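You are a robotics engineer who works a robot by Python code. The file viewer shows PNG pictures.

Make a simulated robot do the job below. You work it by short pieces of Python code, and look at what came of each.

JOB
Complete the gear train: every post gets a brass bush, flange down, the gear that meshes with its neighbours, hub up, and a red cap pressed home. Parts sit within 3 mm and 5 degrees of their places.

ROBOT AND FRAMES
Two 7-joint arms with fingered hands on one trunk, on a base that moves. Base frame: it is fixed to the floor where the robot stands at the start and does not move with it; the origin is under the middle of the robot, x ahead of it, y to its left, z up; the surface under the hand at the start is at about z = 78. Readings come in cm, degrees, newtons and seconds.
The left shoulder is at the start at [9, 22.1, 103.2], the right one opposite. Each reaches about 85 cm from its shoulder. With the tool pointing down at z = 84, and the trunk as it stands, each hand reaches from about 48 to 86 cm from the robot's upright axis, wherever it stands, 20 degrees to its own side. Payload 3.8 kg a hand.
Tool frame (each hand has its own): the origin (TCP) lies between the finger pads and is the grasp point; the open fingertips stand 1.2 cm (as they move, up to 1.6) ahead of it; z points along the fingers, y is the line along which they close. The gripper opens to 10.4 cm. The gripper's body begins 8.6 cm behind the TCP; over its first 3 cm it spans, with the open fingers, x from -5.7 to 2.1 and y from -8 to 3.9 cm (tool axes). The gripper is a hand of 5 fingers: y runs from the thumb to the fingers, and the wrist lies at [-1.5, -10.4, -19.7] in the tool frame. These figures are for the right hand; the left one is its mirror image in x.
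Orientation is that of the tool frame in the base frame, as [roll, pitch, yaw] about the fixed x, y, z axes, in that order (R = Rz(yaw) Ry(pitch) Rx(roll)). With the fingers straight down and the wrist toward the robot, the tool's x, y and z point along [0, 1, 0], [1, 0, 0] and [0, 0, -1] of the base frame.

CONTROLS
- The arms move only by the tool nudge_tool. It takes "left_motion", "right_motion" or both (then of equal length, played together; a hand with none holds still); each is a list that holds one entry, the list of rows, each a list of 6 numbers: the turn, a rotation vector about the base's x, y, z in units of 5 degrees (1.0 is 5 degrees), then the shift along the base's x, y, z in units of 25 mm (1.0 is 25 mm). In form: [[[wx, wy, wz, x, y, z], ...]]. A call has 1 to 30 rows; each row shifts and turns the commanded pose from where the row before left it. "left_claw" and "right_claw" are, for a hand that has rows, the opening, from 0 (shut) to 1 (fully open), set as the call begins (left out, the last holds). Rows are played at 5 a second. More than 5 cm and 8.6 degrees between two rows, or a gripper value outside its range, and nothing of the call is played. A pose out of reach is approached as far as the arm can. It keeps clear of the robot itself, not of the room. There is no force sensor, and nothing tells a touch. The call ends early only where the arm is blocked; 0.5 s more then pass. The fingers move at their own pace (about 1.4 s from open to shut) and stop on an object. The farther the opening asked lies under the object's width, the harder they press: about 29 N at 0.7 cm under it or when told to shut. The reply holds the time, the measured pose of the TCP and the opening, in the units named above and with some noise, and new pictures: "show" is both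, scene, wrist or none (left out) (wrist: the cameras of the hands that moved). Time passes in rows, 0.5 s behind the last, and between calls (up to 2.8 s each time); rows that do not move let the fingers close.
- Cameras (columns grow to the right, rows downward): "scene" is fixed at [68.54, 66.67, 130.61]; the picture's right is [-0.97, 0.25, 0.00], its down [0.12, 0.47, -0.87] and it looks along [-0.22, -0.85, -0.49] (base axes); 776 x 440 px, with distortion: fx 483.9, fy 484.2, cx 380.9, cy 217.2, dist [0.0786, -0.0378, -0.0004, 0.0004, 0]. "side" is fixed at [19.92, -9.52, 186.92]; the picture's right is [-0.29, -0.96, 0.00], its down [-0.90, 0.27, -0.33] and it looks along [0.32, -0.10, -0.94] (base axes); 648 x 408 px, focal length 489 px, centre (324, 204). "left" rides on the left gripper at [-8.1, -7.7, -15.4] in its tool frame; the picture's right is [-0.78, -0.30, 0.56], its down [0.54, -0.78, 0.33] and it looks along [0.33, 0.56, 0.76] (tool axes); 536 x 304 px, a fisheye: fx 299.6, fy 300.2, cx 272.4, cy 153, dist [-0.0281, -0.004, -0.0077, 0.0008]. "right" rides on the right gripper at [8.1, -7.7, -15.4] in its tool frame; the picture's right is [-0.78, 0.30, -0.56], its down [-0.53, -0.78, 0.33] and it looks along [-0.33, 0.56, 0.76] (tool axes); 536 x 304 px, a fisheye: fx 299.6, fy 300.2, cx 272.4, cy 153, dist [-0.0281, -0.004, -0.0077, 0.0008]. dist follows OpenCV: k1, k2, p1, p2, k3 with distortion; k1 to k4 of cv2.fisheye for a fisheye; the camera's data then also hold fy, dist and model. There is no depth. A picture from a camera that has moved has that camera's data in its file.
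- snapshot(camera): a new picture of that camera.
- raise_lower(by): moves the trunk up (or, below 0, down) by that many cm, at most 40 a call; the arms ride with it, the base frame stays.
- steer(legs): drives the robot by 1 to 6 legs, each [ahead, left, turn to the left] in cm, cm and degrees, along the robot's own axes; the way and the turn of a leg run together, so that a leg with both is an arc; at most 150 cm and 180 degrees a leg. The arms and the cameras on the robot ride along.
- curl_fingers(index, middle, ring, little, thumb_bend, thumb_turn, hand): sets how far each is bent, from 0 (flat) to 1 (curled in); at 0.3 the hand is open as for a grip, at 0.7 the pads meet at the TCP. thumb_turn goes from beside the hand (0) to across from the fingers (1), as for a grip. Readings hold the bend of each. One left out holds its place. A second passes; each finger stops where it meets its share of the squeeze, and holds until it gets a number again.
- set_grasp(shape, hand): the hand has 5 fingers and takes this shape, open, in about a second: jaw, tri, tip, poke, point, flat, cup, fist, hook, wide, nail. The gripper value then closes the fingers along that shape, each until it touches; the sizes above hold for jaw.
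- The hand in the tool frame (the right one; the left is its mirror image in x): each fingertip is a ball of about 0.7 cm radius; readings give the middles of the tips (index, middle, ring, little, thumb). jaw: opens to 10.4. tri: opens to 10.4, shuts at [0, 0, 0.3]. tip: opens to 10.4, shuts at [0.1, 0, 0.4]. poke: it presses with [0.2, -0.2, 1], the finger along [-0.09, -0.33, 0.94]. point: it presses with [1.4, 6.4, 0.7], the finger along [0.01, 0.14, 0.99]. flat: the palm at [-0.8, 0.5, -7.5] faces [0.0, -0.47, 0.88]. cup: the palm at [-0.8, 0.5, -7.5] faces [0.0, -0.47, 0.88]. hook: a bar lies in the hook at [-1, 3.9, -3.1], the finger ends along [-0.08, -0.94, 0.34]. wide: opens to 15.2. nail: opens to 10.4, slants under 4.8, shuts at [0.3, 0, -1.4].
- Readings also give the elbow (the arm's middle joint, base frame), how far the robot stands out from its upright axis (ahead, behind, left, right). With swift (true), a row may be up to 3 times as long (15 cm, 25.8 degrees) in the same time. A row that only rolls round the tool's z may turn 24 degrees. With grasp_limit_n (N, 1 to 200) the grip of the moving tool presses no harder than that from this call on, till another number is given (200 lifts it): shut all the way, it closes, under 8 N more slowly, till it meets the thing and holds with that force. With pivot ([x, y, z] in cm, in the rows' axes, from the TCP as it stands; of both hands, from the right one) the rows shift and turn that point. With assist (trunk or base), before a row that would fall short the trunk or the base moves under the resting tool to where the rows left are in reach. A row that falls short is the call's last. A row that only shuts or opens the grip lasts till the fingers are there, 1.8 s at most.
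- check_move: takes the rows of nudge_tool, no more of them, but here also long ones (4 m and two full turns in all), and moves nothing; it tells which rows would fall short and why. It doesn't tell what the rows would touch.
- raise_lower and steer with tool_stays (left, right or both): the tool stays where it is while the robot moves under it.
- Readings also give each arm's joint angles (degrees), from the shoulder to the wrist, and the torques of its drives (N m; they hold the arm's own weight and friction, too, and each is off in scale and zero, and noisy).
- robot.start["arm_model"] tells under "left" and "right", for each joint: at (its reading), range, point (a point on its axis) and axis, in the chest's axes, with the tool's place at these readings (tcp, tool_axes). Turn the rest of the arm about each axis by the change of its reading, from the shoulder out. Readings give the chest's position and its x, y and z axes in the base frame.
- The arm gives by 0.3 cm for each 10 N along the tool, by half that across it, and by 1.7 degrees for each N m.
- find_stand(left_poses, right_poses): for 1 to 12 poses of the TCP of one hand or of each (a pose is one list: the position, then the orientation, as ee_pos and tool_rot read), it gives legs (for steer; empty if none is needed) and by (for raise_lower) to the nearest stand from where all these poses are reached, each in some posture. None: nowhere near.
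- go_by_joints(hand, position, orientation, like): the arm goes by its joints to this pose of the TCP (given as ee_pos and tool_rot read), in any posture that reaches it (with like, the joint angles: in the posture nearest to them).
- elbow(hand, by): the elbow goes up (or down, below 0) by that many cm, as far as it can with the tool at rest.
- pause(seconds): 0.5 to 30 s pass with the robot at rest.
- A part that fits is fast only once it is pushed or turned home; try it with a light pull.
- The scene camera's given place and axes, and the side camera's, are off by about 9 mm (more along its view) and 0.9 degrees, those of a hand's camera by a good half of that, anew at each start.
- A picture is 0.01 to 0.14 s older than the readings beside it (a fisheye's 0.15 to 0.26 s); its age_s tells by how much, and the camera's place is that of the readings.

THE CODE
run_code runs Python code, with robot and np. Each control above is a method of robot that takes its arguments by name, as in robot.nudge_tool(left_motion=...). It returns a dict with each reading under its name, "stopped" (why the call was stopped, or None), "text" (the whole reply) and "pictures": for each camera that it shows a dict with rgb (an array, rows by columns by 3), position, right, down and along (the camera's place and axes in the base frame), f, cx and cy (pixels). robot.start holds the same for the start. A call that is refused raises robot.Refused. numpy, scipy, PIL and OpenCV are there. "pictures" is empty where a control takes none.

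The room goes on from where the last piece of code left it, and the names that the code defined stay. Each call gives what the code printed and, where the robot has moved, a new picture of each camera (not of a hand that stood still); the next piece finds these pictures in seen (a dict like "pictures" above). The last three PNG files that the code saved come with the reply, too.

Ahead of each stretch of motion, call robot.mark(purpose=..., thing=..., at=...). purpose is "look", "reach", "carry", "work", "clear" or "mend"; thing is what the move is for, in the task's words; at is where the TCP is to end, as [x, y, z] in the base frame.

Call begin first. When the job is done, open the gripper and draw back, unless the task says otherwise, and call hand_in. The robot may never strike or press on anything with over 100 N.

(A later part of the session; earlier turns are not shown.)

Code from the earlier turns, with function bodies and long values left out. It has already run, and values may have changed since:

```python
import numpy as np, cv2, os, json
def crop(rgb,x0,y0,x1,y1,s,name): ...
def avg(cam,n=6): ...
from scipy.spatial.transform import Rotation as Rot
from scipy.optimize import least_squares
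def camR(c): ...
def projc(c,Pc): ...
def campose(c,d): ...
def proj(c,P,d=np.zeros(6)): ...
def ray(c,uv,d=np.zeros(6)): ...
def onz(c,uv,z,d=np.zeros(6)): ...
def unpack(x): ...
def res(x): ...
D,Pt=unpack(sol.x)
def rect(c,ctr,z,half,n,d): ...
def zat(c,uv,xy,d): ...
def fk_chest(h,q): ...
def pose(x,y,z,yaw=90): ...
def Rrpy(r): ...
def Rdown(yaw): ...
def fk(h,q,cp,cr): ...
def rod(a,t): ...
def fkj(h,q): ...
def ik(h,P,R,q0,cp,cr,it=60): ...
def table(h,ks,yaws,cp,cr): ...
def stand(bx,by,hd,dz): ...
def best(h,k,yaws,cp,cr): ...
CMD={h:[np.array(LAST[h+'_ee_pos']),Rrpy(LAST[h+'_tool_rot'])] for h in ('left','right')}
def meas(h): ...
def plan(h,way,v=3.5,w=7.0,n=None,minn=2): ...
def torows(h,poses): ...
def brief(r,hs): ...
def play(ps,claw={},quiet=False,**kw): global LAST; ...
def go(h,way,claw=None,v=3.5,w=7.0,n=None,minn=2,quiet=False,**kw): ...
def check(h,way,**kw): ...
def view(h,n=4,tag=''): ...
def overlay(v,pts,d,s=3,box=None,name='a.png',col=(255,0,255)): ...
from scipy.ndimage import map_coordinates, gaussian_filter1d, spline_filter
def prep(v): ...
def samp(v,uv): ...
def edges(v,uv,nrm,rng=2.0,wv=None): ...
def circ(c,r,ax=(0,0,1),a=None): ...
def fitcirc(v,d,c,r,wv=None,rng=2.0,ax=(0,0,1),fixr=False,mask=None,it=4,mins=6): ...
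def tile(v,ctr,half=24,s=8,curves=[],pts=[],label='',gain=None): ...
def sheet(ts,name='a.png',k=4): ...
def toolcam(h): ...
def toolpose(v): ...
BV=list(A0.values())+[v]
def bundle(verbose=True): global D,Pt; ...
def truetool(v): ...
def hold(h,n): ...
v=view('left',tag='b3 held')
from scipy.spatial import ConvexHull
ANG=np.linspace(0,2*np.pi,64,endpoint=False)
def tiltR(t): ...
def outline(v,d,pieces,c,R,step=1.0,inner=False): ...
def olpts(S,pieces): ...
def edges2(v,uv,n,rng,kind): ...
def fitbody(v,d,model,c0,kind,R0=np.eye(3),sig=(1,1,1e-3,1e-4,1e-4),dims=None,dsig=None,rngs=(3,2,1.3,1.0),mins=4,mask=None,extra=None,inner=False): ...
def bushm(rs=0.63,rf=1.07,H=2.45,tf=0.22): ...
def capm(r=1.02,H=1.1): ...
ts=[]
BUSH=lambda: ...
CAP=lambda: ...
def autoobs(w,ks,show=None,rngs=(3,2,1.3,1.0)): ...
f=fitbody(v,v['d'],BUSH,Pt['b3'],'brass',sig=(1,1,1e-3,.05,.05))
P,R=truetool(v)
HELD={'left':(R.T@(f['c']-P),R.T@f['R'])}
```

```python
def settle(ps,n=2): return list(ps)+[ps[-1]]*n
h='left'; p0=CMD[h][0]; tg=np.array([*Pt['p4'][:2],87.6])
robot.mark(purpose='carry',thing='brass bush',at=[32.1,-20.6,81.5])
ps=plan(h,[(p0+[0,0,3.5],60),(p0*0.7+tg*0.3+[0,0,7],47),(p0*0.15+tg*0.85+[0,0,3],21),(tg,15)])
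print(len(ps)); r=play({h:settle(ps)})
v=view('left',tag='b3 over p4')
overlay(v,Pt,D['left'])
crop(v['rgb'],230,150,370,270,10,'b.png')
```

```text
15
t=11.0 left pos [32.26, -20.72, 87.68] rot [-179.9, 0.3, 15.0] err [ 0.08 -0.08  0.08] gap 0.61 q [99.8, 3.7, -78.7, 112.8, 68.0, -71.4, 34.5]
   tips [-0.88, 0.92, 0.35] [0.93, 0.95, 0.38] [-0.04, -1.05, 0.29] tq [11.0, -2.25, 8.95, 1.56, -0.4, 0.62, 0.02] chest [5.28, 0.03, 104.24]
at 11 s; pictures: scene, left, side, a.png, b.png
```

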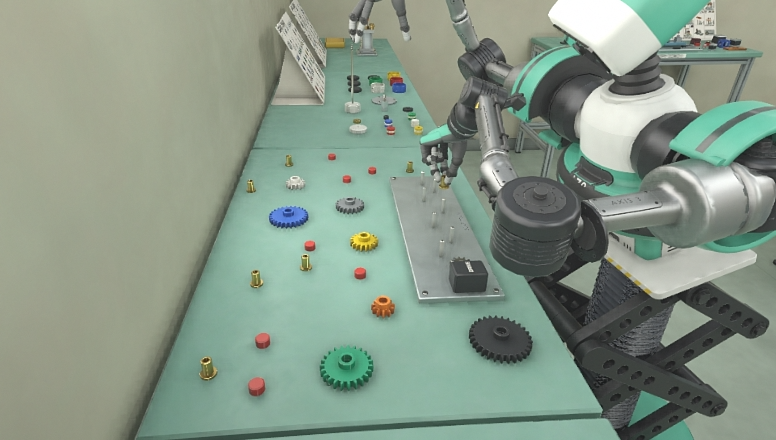

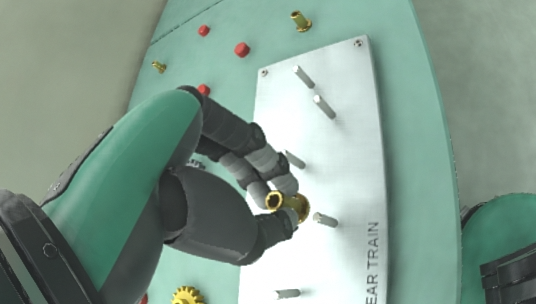

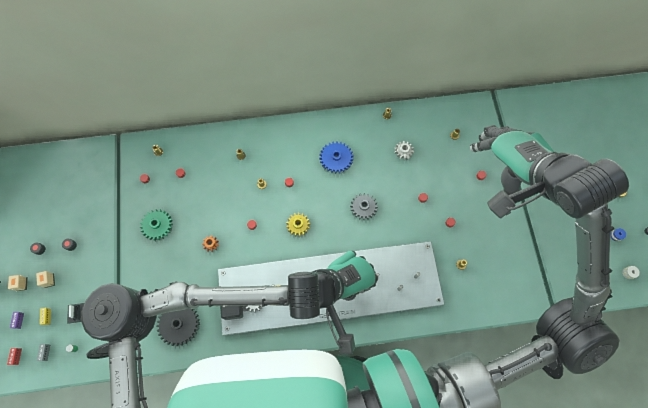

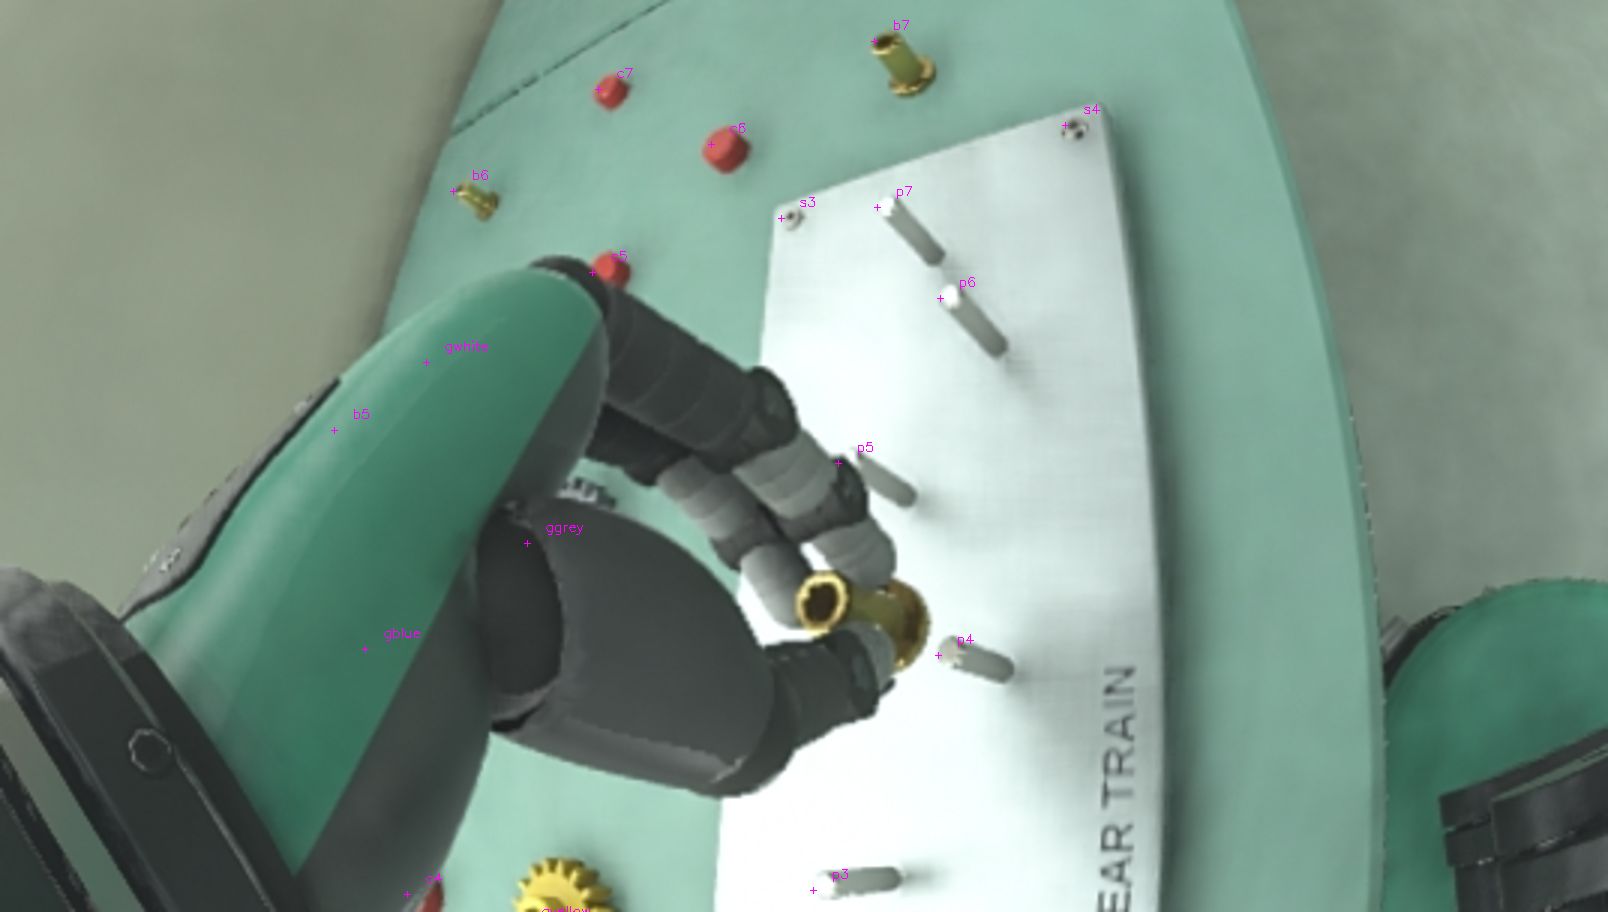

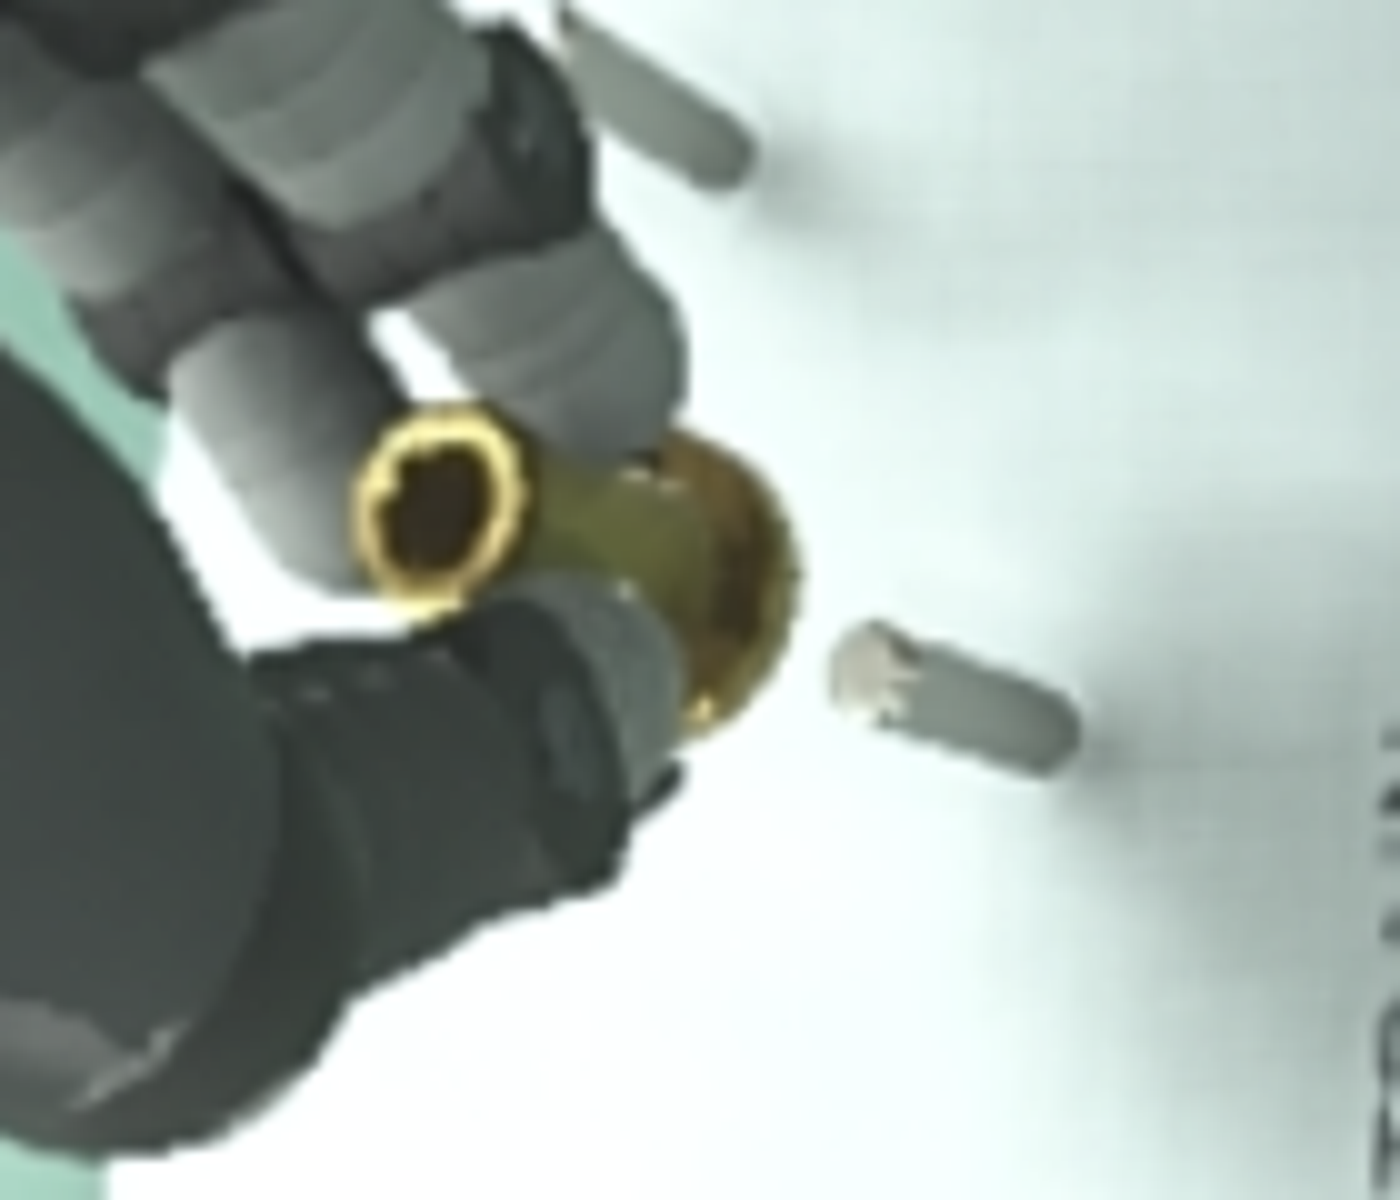

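```python
def postm(r=0.38,H=3.45): return [[(r-0.1,0),(r,-0.12),(r,-H)]]
man=dict(p7=(889,206),p6=(951,297),p5=(852,459),p4=(951,652),p3=(826,884))
ts=[]; d=D['left']
for k,u in man.items():
    c=onz(v,np.array(u)/3-.5,Pt[k][2],d)
    f=fitbody(v,d,postm,c,'grad',dims=[.38,3.45],dsig=[.1,.3],rngs=(2,1.5,1.0,1.0))
    print(k,f['c'],Pt[k],f['dims'].round(3).tolist(),f['n'],round(f['rms'],2),f['uv']); ts.append(tile(v,f['curve'].mean(0),half=24,s=8,curves=[f['curve'],f['e']],label=k))
for k,u in dict(s3=(793,217),s4=(1075,129)).items(): ts.append(tile(v,np.array(u)/3-.5,half=12,s=16,pts=[np.array(u)/3-.5],label=k))
sheet(ts)
```

```text
p7 [ 31.74 -35.09  82.85] [ 32.08 -35.12  82.85] [0.379, 3.417] 67 0.09 [295.15  67.46]
p6 [ 30.26 -30.7   82.85] [ 30.57 -30.71  82.85] [0.381, 3.447] 69 0.07 [316.12  97.65]
p5 [ 34.18 -26.77  82.85] [ 34.49 -26.71  82.85] [0.371, 3.522] 67 0.11 [281.94 152.37]
p4 [ 31.87 -20.68  82.85] [ 32.18 -20.64  82.85] [0.377, 3.462] 65 0.1 [315.95 216.45]
p3 [ 36.   -15.22  82.85] [ 36.41 -15.1   82.85] [0.371, 3.35] 65 0.13 [274.94 294.53]
at 11 s; pictures: a.png
```

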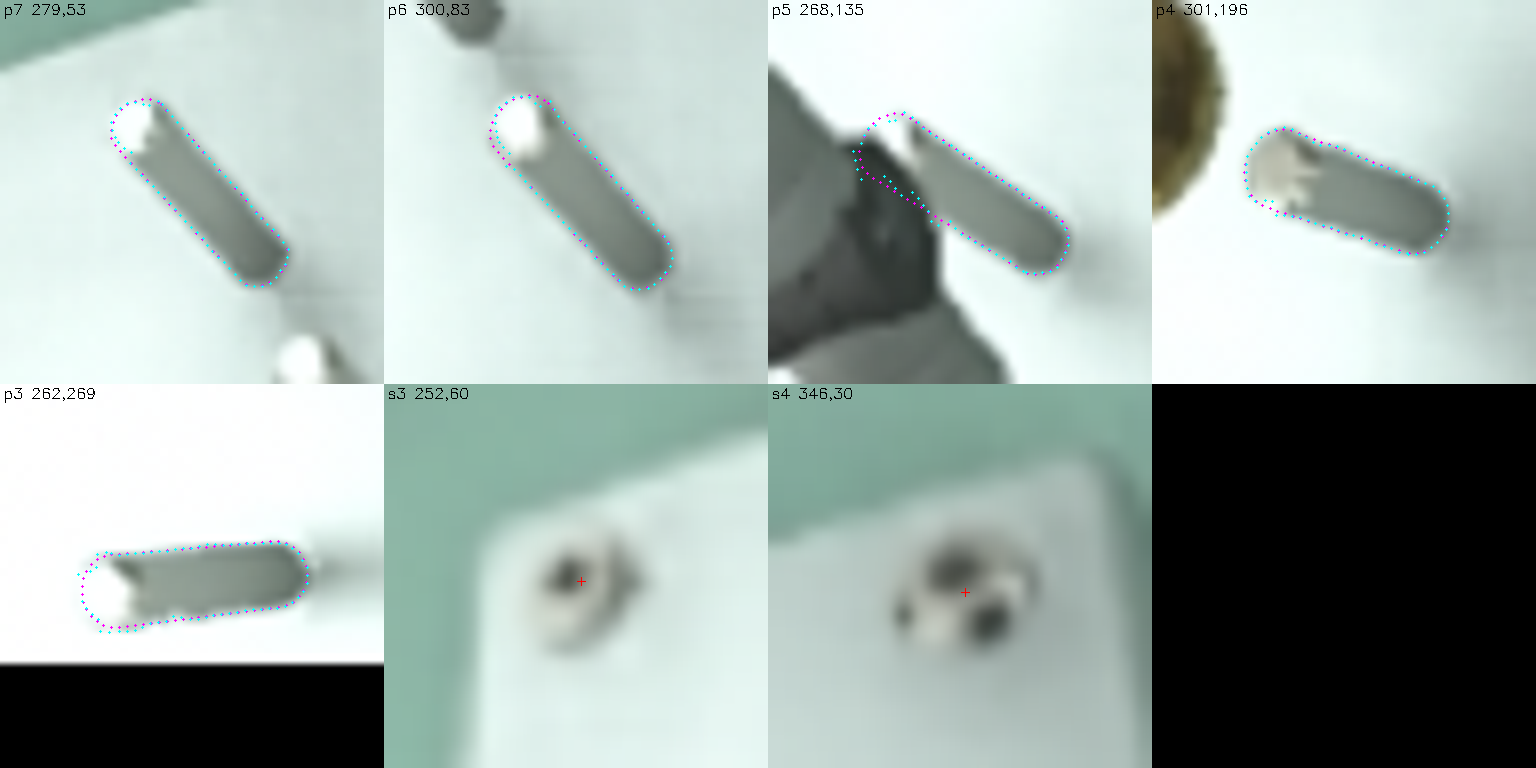

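```python
POST=lambda: postm(0.378,3.45)
def fitpost(w,d,c,rngs=(2,1.5,1.0,1.0)): return fitbody(w,d,POST,c,'grad',rngs=rngs)
v['obs']={k:fitpost(v,d,onz(v,np.array(u)/3-.5,Pt[k][2],d))['uv'] for k,u in man.items()}
v['obs']['s3']=[252+190/16-.5,60+200/16-.5]; v['obs']['s4']=[346+192/16-.5,30+203/16-.5]; v['sig']=0.2
BV.append(v); bundle()
v['obs'].update(autoobs(v,['b7','b6','c6','c7'],show='a.png',rngs=(2,1.5,1.0))); bundle()
def fitheld(v,model,kind,sig=(.3,.3,1e-3,.06,.06),**kw):
    h=v['hand']; P,R=truetool(v); c,Rb=HELD[h]
    f=fitbody(v,v['d'],model,P+R@c,kind,R0=R@Rb,sig=sig,**kw)
    f['tool']=(R.T@(f['c']-P),R.T@f['R']); return f
f=fitheld(v,BUSH,'brass'); print('top',f['c'],'axis',f['R'][:,2],'tool',f['tool'][0],f['tool'][1][:,2],f['n'],f['rms'])
print('foot',f['c']-2.58*f['R'][:,2],'post',Pt['p4'], 'tool',truetool(v)[0])
sheet([tile(v,f['curve'].mean(0),half=30,s=12,curves=[f['curve'],f['e']])],'b.png')
```

```text
side [ 0.47  0.46 -0.56] [-0.53  0.28  0.02] +- [0.31 0.4  0.29]
scene [-0.63  0.24  0.87] [-0.03  0.47 -0.98] +- [0.25 0.2  0.27]
left [-0.38  0.32  0.58] [-0.15  0.02 -0.57] +- [0.06 0.07 0.19]
right [ 0.46 -0.01 -0.78] [-0.37 -0.22  0.25] +- [0.22 0.19 0.23]
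{'b': (np.float64(80.89), np.float64(0.21)), 'c': (np.float64(79.41), np.float64(0.21)), 'g': (np.float64(80.5), np.float64(0.21)), 'p': (np.float64(82.81), np.float64(0.21)), 's': (np.float64(79.58), np.float64(0.22))}
scene None rms 0.27  {}
side None rms 0.27  {}
left None rms 0.29 (array([-0.03, -0.01,  0.02]), array([-0.06, -0.08,  0.05])) {}
right None rms 0.3 (array([-0.  , -0.01,  0.02]), array([-0.04, -0.03,  0.03])) {}
left over b3 rms 0.09 (array([ 0.05,  0.02, -0.09]), array([ 0.02,  0.07, -0.05])) {}
left at b3 later rms 0.11 (array([-0.04,  0.03,  0.09]), array([-0.02,  0.03, -0.01])) {}
left b3 held rms 0.09 (array([-0.05, -0.04, -0.05]), array([-0.02,  0.05,  0.02])) {}
left b3 over p4 rms 0.2 (array([0.11, 0.02, 0.08]), array([ 0.01, -0.07, -0.08])) {}
tips [array([-0.25, -0.  ]), array([ 0.67, -0.18]), array([-0.98, -0.39])]
b7 [294.56  13.21] 62 0.19
b6 [153.17  62.52] 37 0.1
c6 [238.71  46.95] 48 0.1
c7 [200.99  28.17] 37 0.11
side [ 0.47  0.46 -0.56] [-0.54  0.28  0.04] +- [0.31 0.4  0.28]
scene [-0.7   0.28  0.86] [-0.02  0.52 -1.  ] +- [0.26 0.2  0.26]
left [-0.38  0.29  0.58] [-0.23  0.03 -0.54] +- [0.06 0.06 0.19]
right [ 0.43 -0.03 -0.77] [-0.41 -0.21  0.27] +- [0.22 0.19 0.23]
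{'b': (np.float64(80.83), np.float64(0.2)), 'c': (np.float64(79.41), np.float64(0.21)), 'g': (np.float64(80.48), np.float64(0.21)), 'p': (np.float64(82.81), np.float64(0.2)), 's': (np.float64(79.58), np.float64(0.21))}
scene None rms 0.29  {}
side None rms 0.27  {}
left None rms 0.3 (array([-0.01, -0.01,  0.01]), array([-0.02, -0.07,  0.06])) {}
right None rms 0.31 (array([-0.  , -0.01,  0.02]), array([-0.04, -0.03,  0.03])) {}
left over b3 rms 0.08 (array([ 0.05,  0.02, -0.09]), array([ 0.01,  0.07, -0.04])) {}
left at b3 later rms 0.08 (array([-0.05,  0.04,  0.08]), array([-0.01,  0.02, -0.01])) {}
left b3 held rms 0.07 (array([-0.06, -0.03, -0.06]), array([-0.02,  0.05,  0.03])) {}
left b3 over p4 rms 0.22 (array([0.1 , 0.02, 0.08]), array([-0.02, -0.06, -0.12])) {}
tips [array([-0.27,  0.02]), array([ 0.66, -0.16]), array([-0.97, -0.35])]
top [ 32.09 -20.68  88.15] axis [-0.09  0.06  0.99] tool [-0.17 -0.11 -0.42] [-0.08 -0.08 -0.99] 60 0.0980486549132299
foot [ 32.32 -20.84  85.58] post [ 32.03 -20.69  82.81] tool [ 32.28 -20.74  87.73]
at 11 s; pictures: a.png, b.png
```

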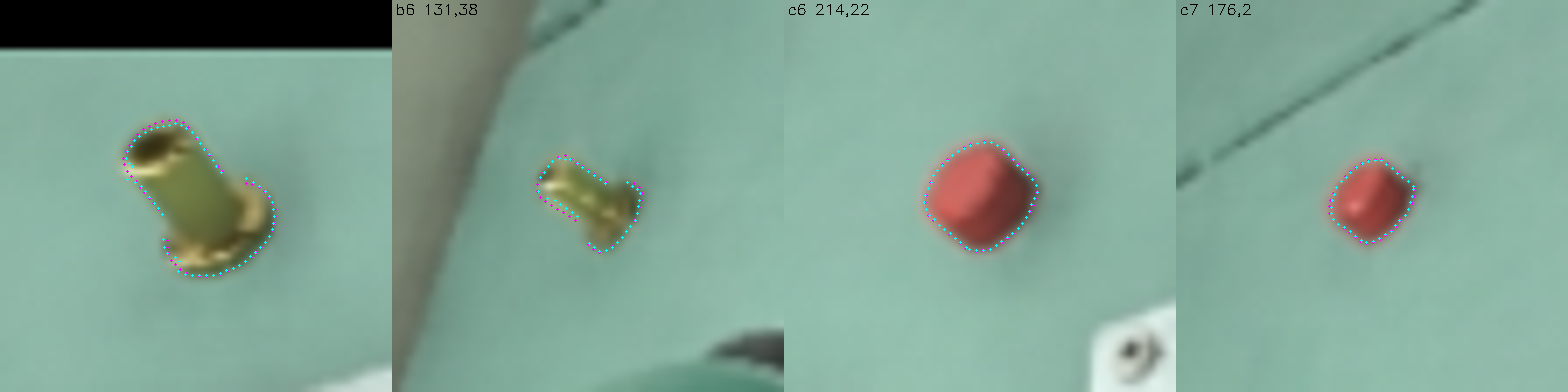

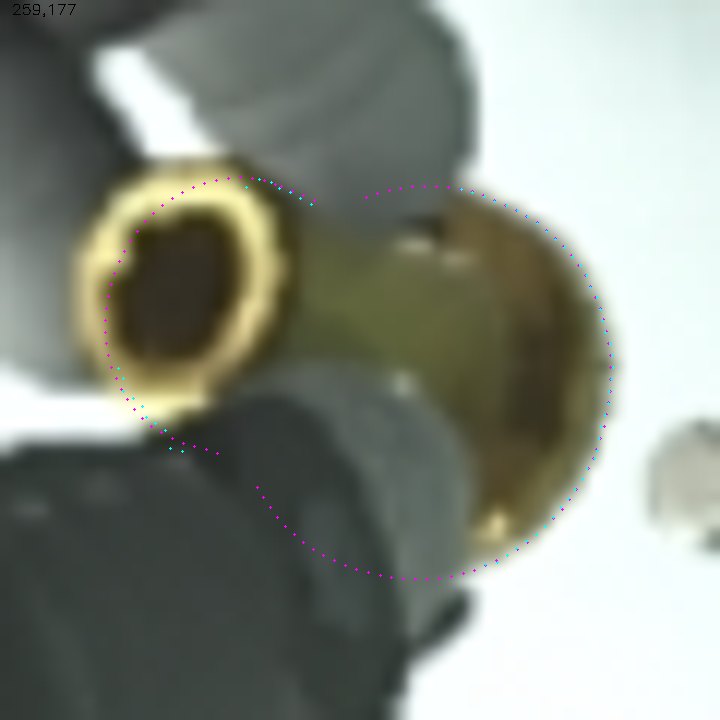

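```python
def ringfit(v,d,c,ax,r=0.55,span=0.25):
    """centre of the bright top ring around a dark hole, by search"""
    ax=np.array(ax); e1=np.cross([0,1,0],ax); e1/=np.linalg.norm(e1); e2=np.cross(ax,e1); best=(-1e9,None)
    def score(cc):
        L=lambda rr: np.log(np.clip(samp(v,proj(v,circ(cc,rr,ax),d))[:,:2].mean(1),5,255))
        return (L(r)+L(r-0.05)).mean()/2-(L(0.33)+L(0.22)).mean()/2
    for st,n in ((0.05,int(span/0.05)),(0.01,4)):
        c0=c if best[1] is None else best[1]
        for a in range(-n,n+1):
            for b in range(-n,n+1):
                cc=c0+st*(a*e1+b*e2); s=score(cc)
                if s>best[0]: best=(s,cc)
    return best[1]
def heldbush(v,show='a.png',ztop=None):
    h=v['hand']; P,R=truetool(v); c,Rb=HELD[h]; d=v['d']; c=c.copy()
    if ztop is not None: c[2]=ztop
    top=P+R@c; ax=R@Rb[:,2]
    for i in range(2):
        top=ringfit(v,d,top,ax); Rw=Rot.align_vectors([ax],[[0,0,1]])[0].as_matrix()
        f=fitbody(v,d,lambda:[[(1.1,0.22),(1.1,0)]],top-2.58*ax,'brass',R0=Rw,sig=(.3,.3,1e-3,1e-4,1e-4),rngs=(2,1.3,1.0))
        ax=top-f['c']; ax/=np.linalg.norm(ax)
    foot=f['c']; out=dict(top=top,foot=foot,ax=ax,P=P,R=R,ttop=R.T@(top-P),tfoot=R.T@(foot-P))
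    print('top',top,'foot',foot,'lean deg',np.degrees(ax[:2]),'in tool',out['ttop'],out['tfoot'],f['n'],round(f['rms'],2))
    out['tile']=tile(v,proj(v,top-1.3*ax,d),half=30,s=10,curves=[f['curve'],f['e'],proj(v,circ(top,0.55,ax),d)])
    if show: sheet([out['tile']],show)
    return out
HELD['left']=(np.array([-0.05,0.02,-0.42]),np.diag([1.,-1,-1]))
w=BV[6]; P,R=truetool(w); zt=(R.T@(Pt['b3']-P))[2]; print(zt, Pt['b3'])
o0=heldbush(w,None,zt); o=heldbush(v,None,zt); sheet([o0['tile'],o['tile']])
print(onz(v,v['obs']['p4'],Pt['p4'][2],v['d']))
```

```text
-0.36906079954618576 [64.97 -1.97 80.83]
top [64.98 -1.91 80.83] foot [64.96 -1.9  78.25] lean deg [ 0.42 -0.28] in tool [ 0.01  0.09 -0.37] [0.01 0.08 2.21] 43 0.1
top [ 32.37 -20.86  88.1 ] foot [ 32.3  -20.82  85.52] lean deg [ 1.54 -0.95] in tool [ 0.05  0.14 -0.37] [0.01 0.08 2.21] 45 0.1
[ 32.02 -20.68  82.81]
at 11 s; pictures: a.png
```

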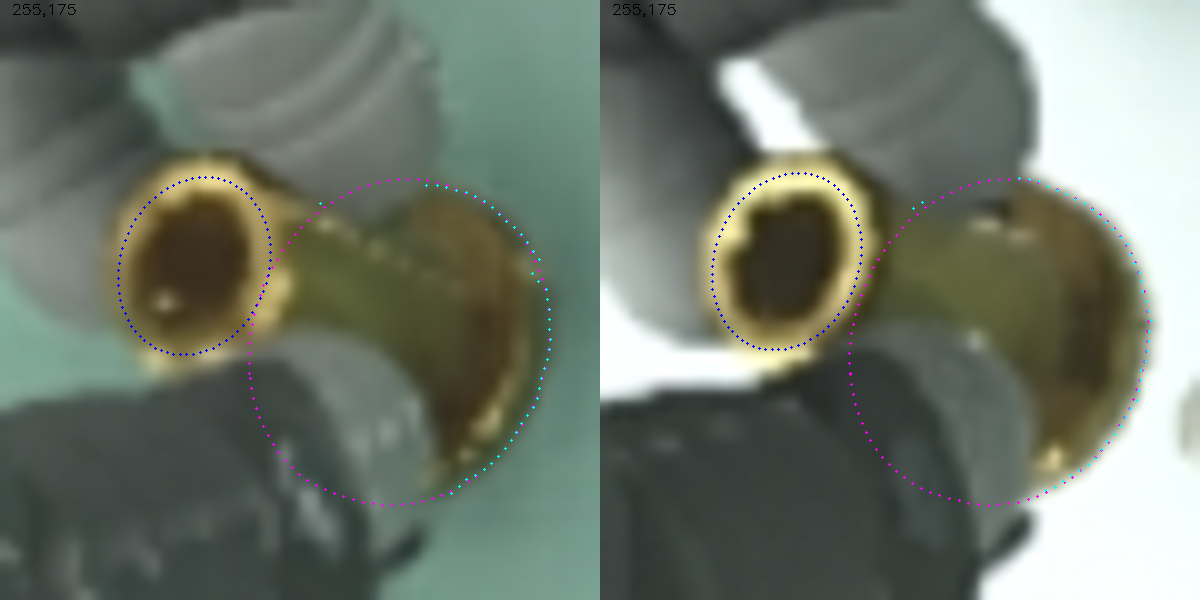

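```python
def aligned(h,P,foot,ax,target):
    Rc=Rot.align_vectors([[0,0,1]],[np.array(ax)/np.linalg.norm(ax)])[0].as_matrix()
    Pn=np.array(target)+Rc@(P-foot)
    return CMD[h][0]+(Pn-P),Rc@CMD[h][1]
h='left'; ax=o['ax']-[0.006,-0.004,0]
p,R=aligned(h,o['P'],o['foot'],ax,Pt['p4']+[0,0,0.3])
r=play({h:settle(plan(h,[(p,R)],v=1.0))})
v=view('left',tag='b3 at p4')
overlay(v,Pt,D['left'])
crop(v['rgb'],230,150,370,270,10,'b.png')
```

```text
t=12.7 left pos [31.88, -20.36, 85.24] rot [179.5, -1.0, 15.0] err [0.02 0.12 0.05] gap 0.6 q [97.9, 4.7, -81.9, 115.0, 63.1, -69.7, 36.0]
   tips [-0.88, 0.89, 0.45] [0.93, 0.95, 0.38] [-0.04, -1.05, 0.29] tq [11.7, -1.73, 9.04, 1.93, -0.38, 0.51, -0.07] chest [5.27, 0.02, 104.24]
at 13 s; pictures: scene, left, side, a.png, b.png
```

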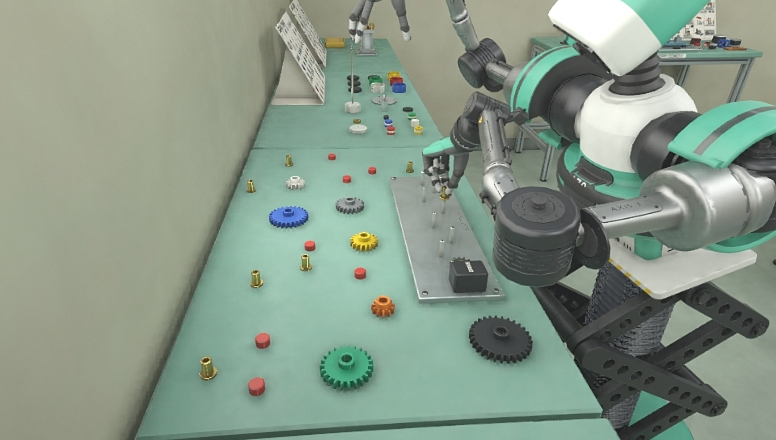

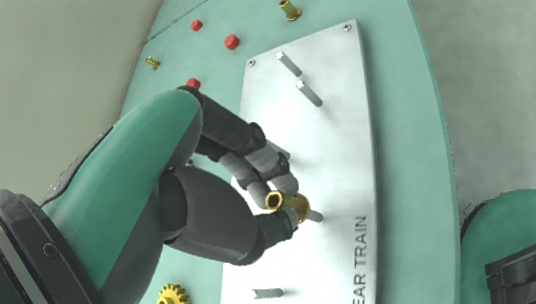

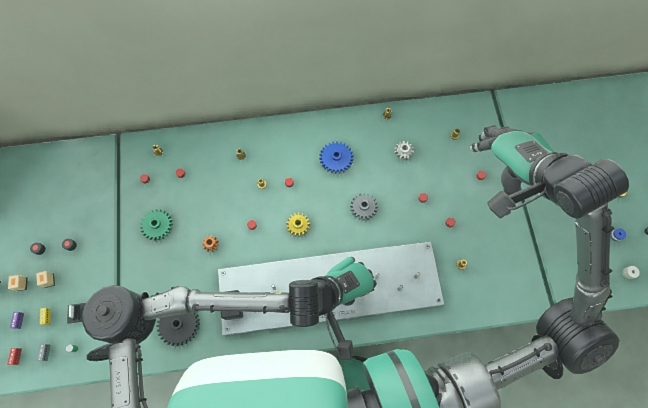

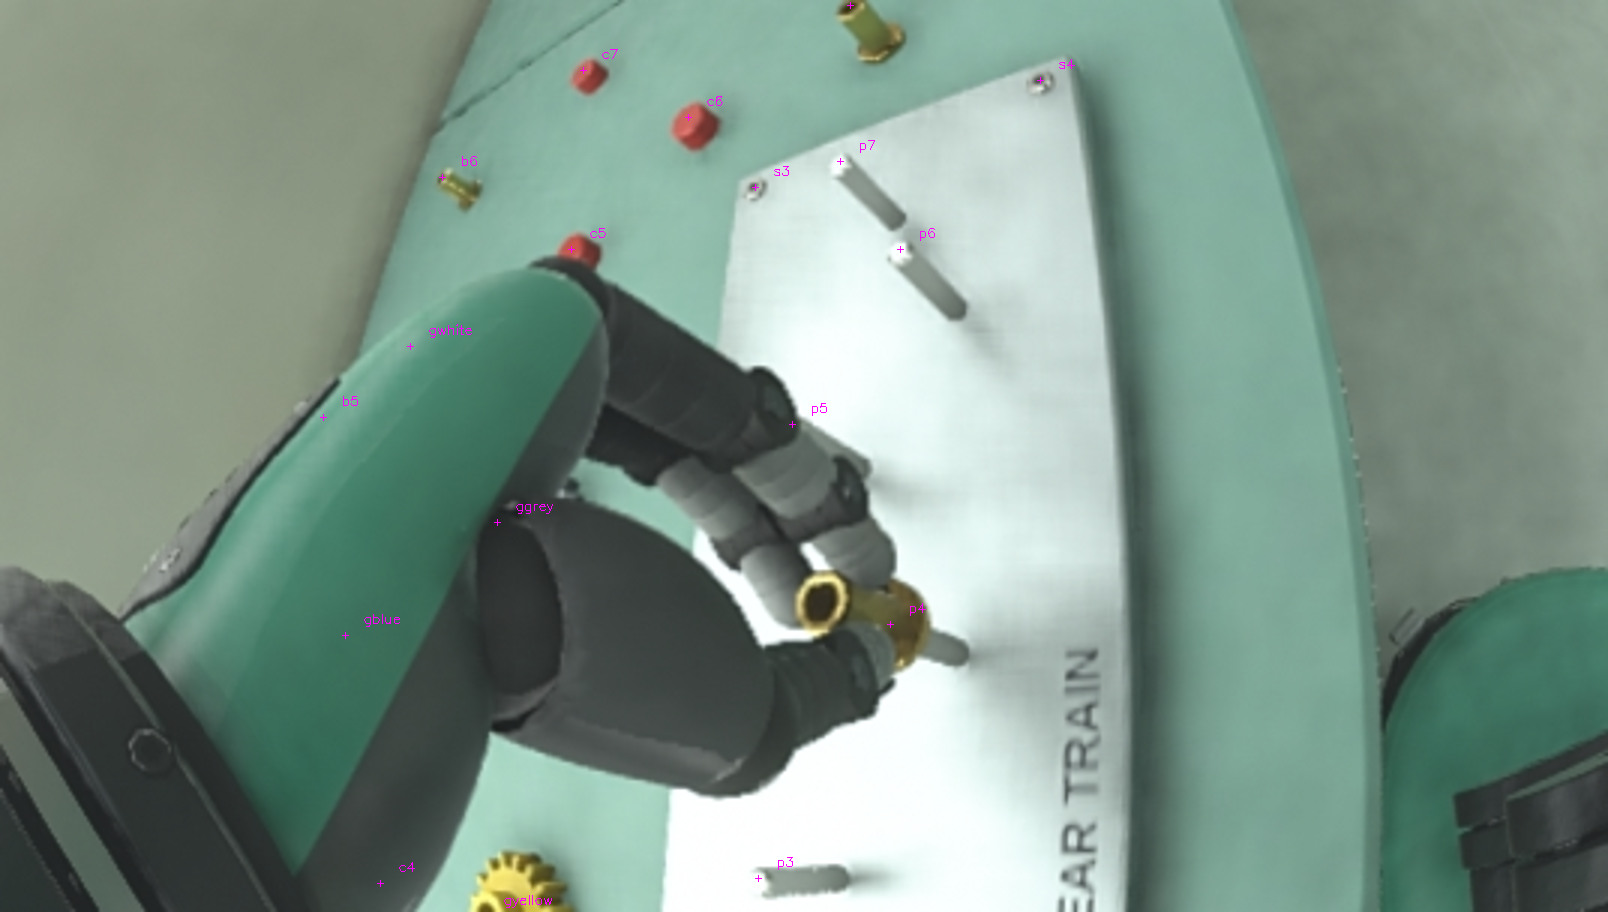

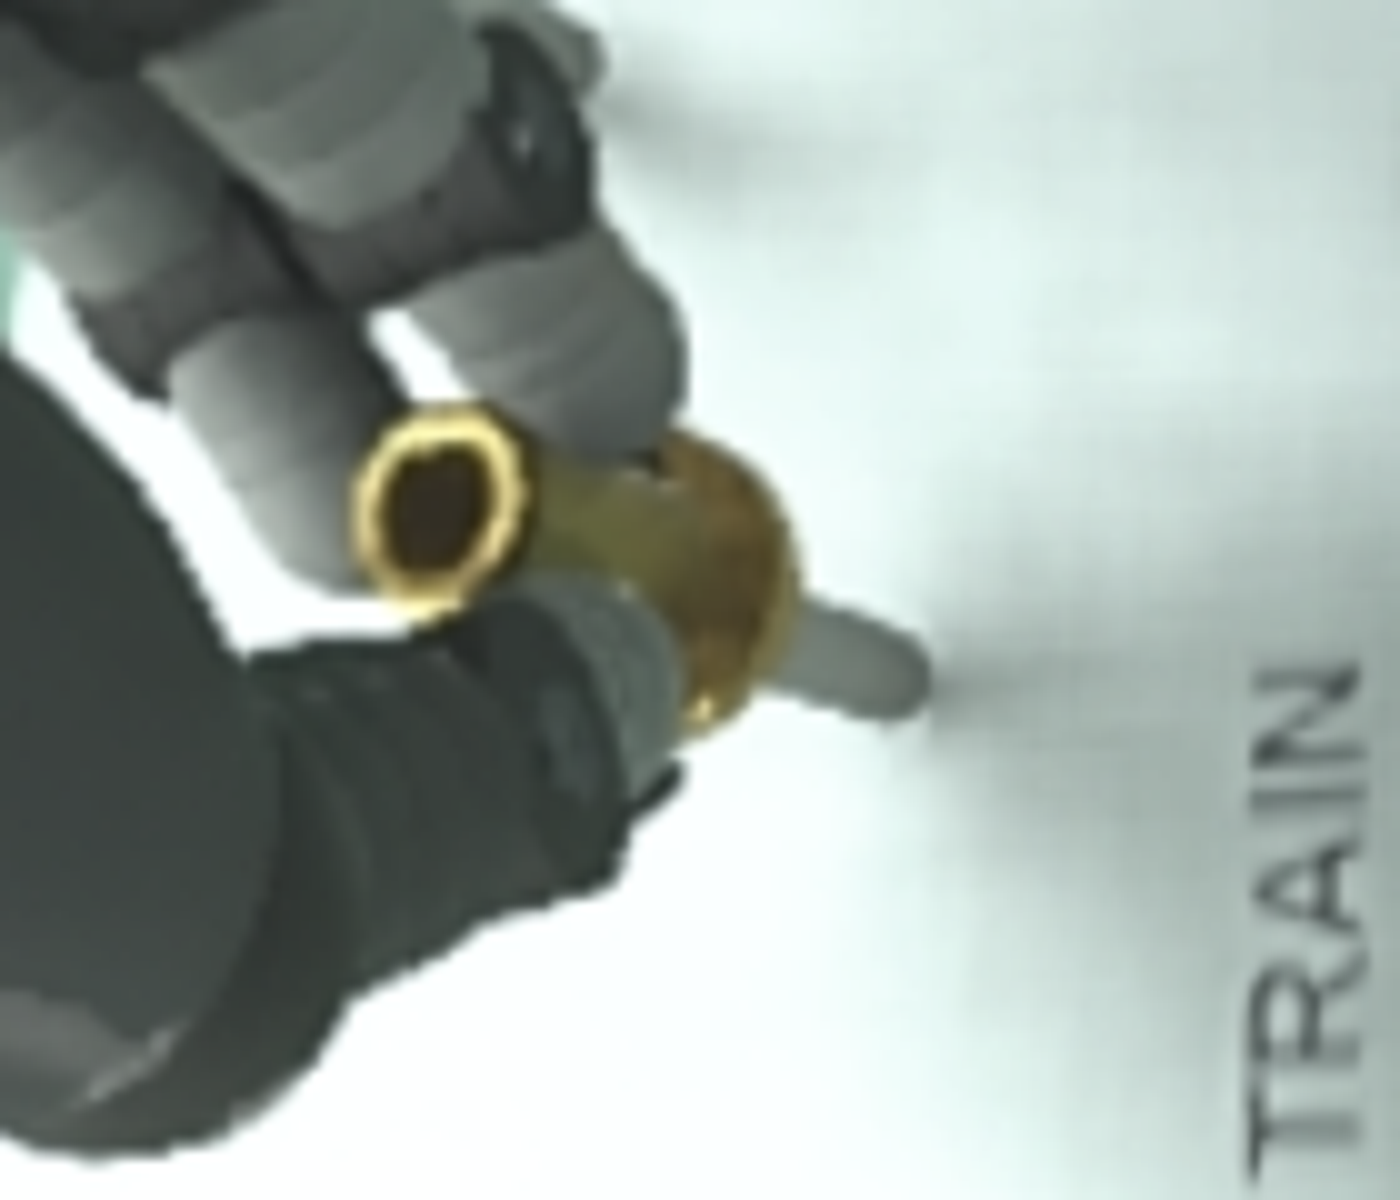

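```python
def locate(w,o,sig=0.2,ps=0.08,quiet=False):
    """pose of one view against the fixed landmarks"""
    ks=list(o); X=np.array([Pt[k] for k in ks]); U=np.array([o[k] for k in ks]); d0=D[w['hand']]
    s=least_squares(lambda x:np.r_[((proj(w,X,d0+x)-U)/sig).ravel(),x[:3]/ps,x[3:]/np.radians(0.12)],np.zeros(6),loss='soft_l1',x_scale='jac')
    w['d']=d0+s.x; w['dn']=s.x; w['obs']=o; w['sig']=sig
    if not quiet: print('view shift',camR(w)@s.x[:3],np.degrees(s.x[3:]),{k:np.round(e,1).tolist() for k,e in zip(ks,proj(w,X,w['d'])-U)})
def postmask(w,d,c,zmin):
    # keep only samples on the lower part of a post
    u0=proj(w,np.array(c)-[0,0,zmin],d); dr=proj(w,np.array(c)-[0,0,3.45],d)-u0
    return lambda S:(S[:,6:8]-u0)@dr>0
ob=autoobs(v,['p3','p6','p7','c6','c7','b7'],show='a.png',rngs=(2,1.5,1.0))
f=fitbody(v,D['left'],POST,Pt['p4'],'grad',rngs=(2,1.5,1,1),mask=postmask(v,D['left'],Pt['p4'],2.2)); ob['p4']=f['uv']
locate(v,ob)
o=heldbush(v,None,zt); print('post',Pt['p4'],'seen',onz(v,ob['p4'],Pt['p4'][2],v['d']))
sheet([o['tile'],tile(v,f['curve'].mean(0),half=30,s=10,curves=[f['curve'],f['e']])],'b.png')
```

```text
p3 [252.33 293.84] 72 0.12
p6 [299.19  83.5 ] 77 0.14
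p7 [279.18  53.98] 73 0.09
c6 [228.24  39.07] 49 0.1
c7 [193.55  23.11] 37 0.11
b7 [282.8    1.68] 50 0.1
view shift [-0.   -0.12 -0.02] [-0.03  0.05  0.03] {'p3': [-0.2, -0.0], 'p6': [0.0, -0.0], 'p7': [0.0, 0.1], 'c6': [0.2, 0.0], 'c7': [0.0, 0.0], 'b7': [-0.3, -0.0], 'p4': [0.2, -0.1]}
top [ 31.97 -20.67  85.69] foot [ 31.95 -20.63  83.11] lean deg [ 0.37 -1.  ] in tool [ 0.05  0.15 -0.37] [0.   0.07 2.21] 43 0.12
post [ 32.03 -20.69  82.81] seen [ 32.04 -20.68  82.81]
at 13 s; pictures: a.png, b.png
```

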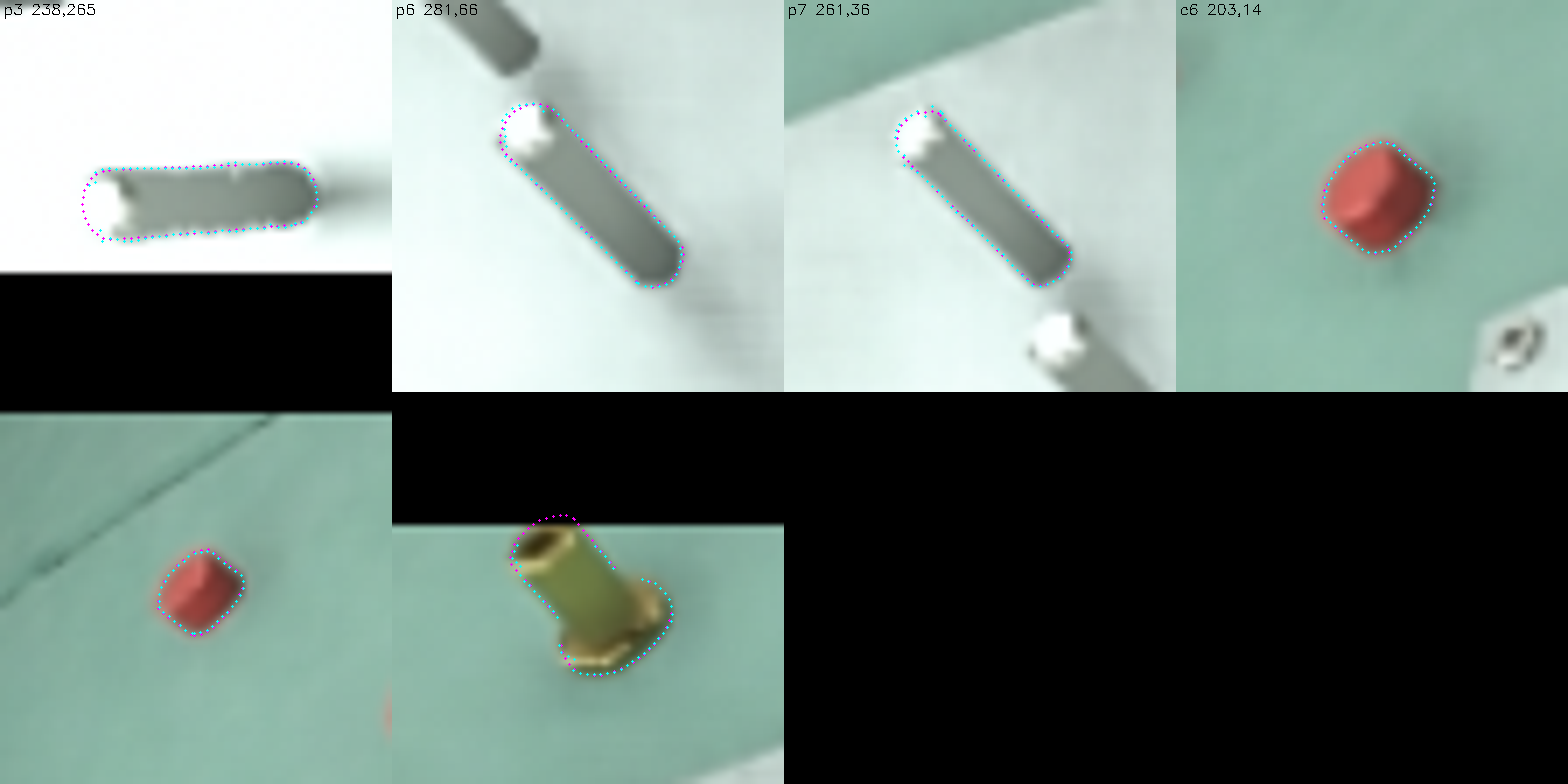

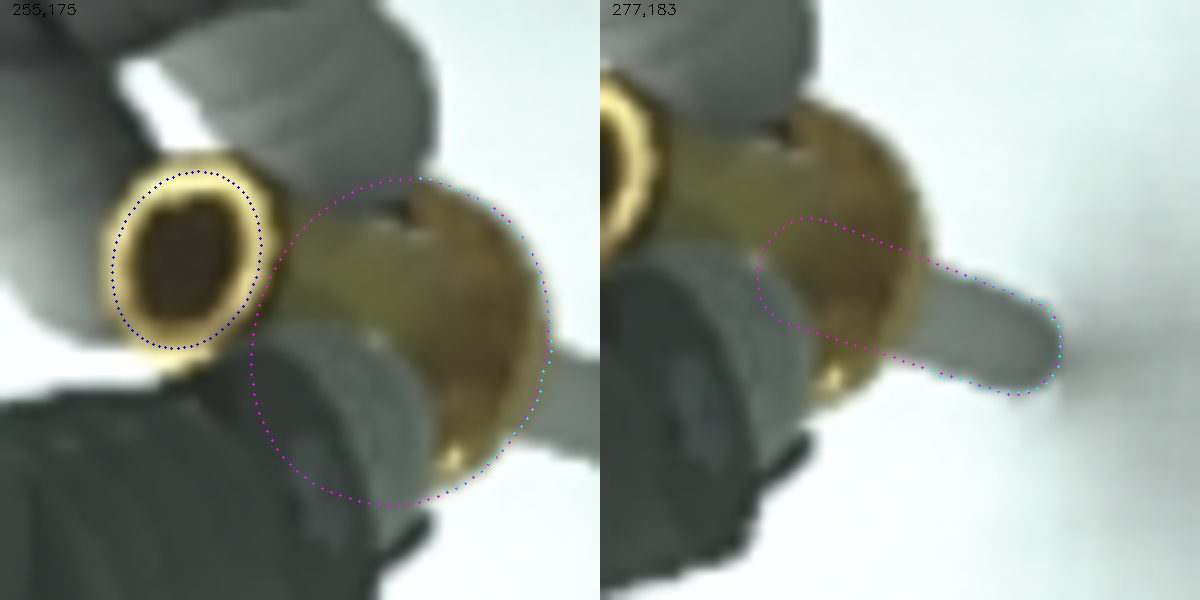

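```python
h='left'; p=CMD[h][0]+[0.09,-0.05,0]; R=CMD[h][1]
r=play({h:settle([(p-[0,0,z],R) for z in (0.05,0.2,0.4,0.6,0.85,1.1)],1)})
v=view('left',tag='b3 entering')
ob=autoobs(v,['p3','p6','p7','c6','c7'],rngs=(2,1.5,1.0)); locate(v,ob)
o=heldbush(v,'a.png',zt); print('post',Pt['p4'])
```

```text
t=14.2 left pos [31.95, -20.66, 84.0] rot [179.5, -1.0, 15.0] err [-0.   -0.13 -0.09] gap 0.52 q [96.9, 4.7, -83.1, 114.8, 61.6, -68.9, 36.1]
   tips [-0.88, 0.89, 0.45] [0.88, 1.08, 0.29] [-0.01, -1.08, 0.29] tq [11.25, -2.2, 8.97, 1.78, -0.53, 0.74, -0.01] chest [5.27, 0.04, 104.24]
view shift [-0.02 -0.01  0.1 ] [ 0.05 -0.01 -0.  ] {'p3': [0.0, 0.0], 'p6': [-0.0, -0.1], 'p7': [-0.0, 0.0], 'c6': [0.1, -0.0], 'c7': [-0.0, -0.0]}
top [ 32.01 -20.72  84.72] foot [ 32.03 -20.66  82.14] lean deg [-0.36 -1.38] in tool [ 0.04  0.07 -0.37] [ 0.02 -0.01  2.21] 44 0.11
post [ 32.03 -20.69  82.81]
at 14 s; pictures: scene, left, side, a.png
```

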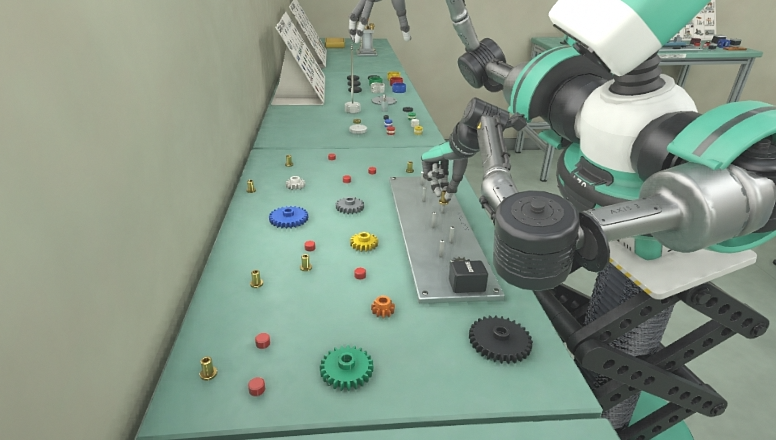

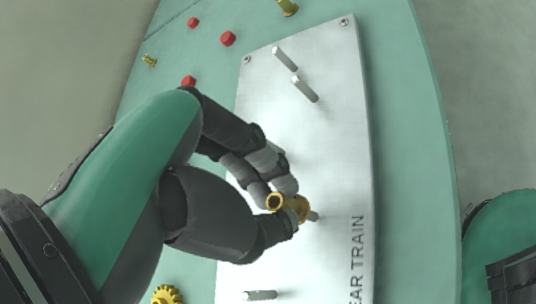

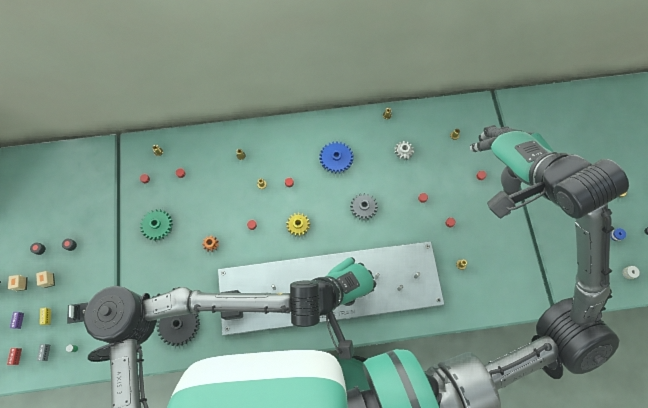

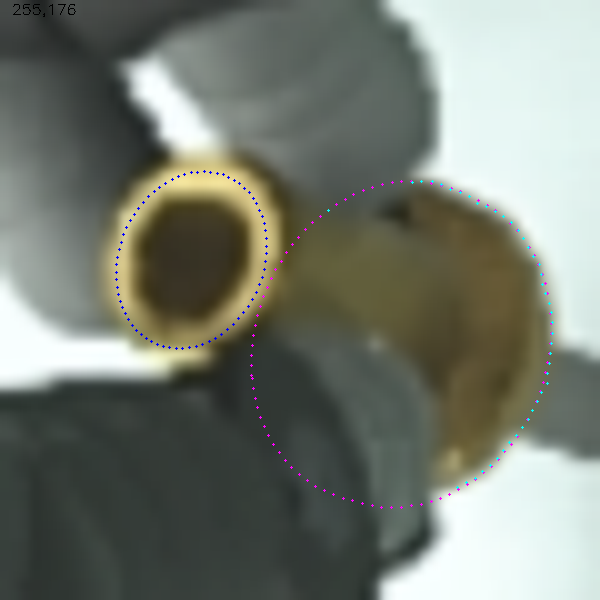

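```python
h='left'; p=CMD[h][0]+[0.0,0.07,0]; R=CMD[h][1]
r=play({h:settle([(p-[0,0,z],R) for z in (0.3,0.8,1.4,2.0,2.5,2.75,2.85)],1)})
v=view('left',tag='b3 seated')
ob=autoobs(v,['p3','p6','p7','c6','c7'],rngs=(2,1.5,1.0)); locate(v,ob)
o=heldbush(v,'a.png',zt); print('post',Pt['p4'])
```

```text
t=15.9 left pos [32.09, -20.46, 81.38] rot [179.4, -1.0, 15.0] err [ 0.14 -0.    0.14] gap 0.52 q [94.5, 5.4, -86.0, 114.8, 58.0, -66.7, 36.3]
   tips [-0.88, 0.89, 0.45] [0.88, 1.08, 0.29] [-0.01, -1.08, 0.29] tq [10.34, -2.13, 7.16, 1.95, -0.27, 0.21, -0.03] chest [5.24, 0.05, 104.25]
view shift [-0.03 -0.02  0.  ] [-0.06  0.03 -0.05] {'p3': [0.0, 0.0], 'p6': [0.0, -0.1], 'p7': [-0.0, 0.0], 'c6': [0.1, -0.0], 'c7': [-0.0, 0.1]}
top [ 32.05 -20.81  82.  ] foot [ 32.03 -20.63  79.42] lean deg [ 0.58 -4.03] in tool [ 0.05  0.24 -0.37] [0.02 0.03 2.2 ] 42 0.11
post [ 32.03 -20.69  82.81]
at 16 s; pictures: scene, left, side, a.png
```

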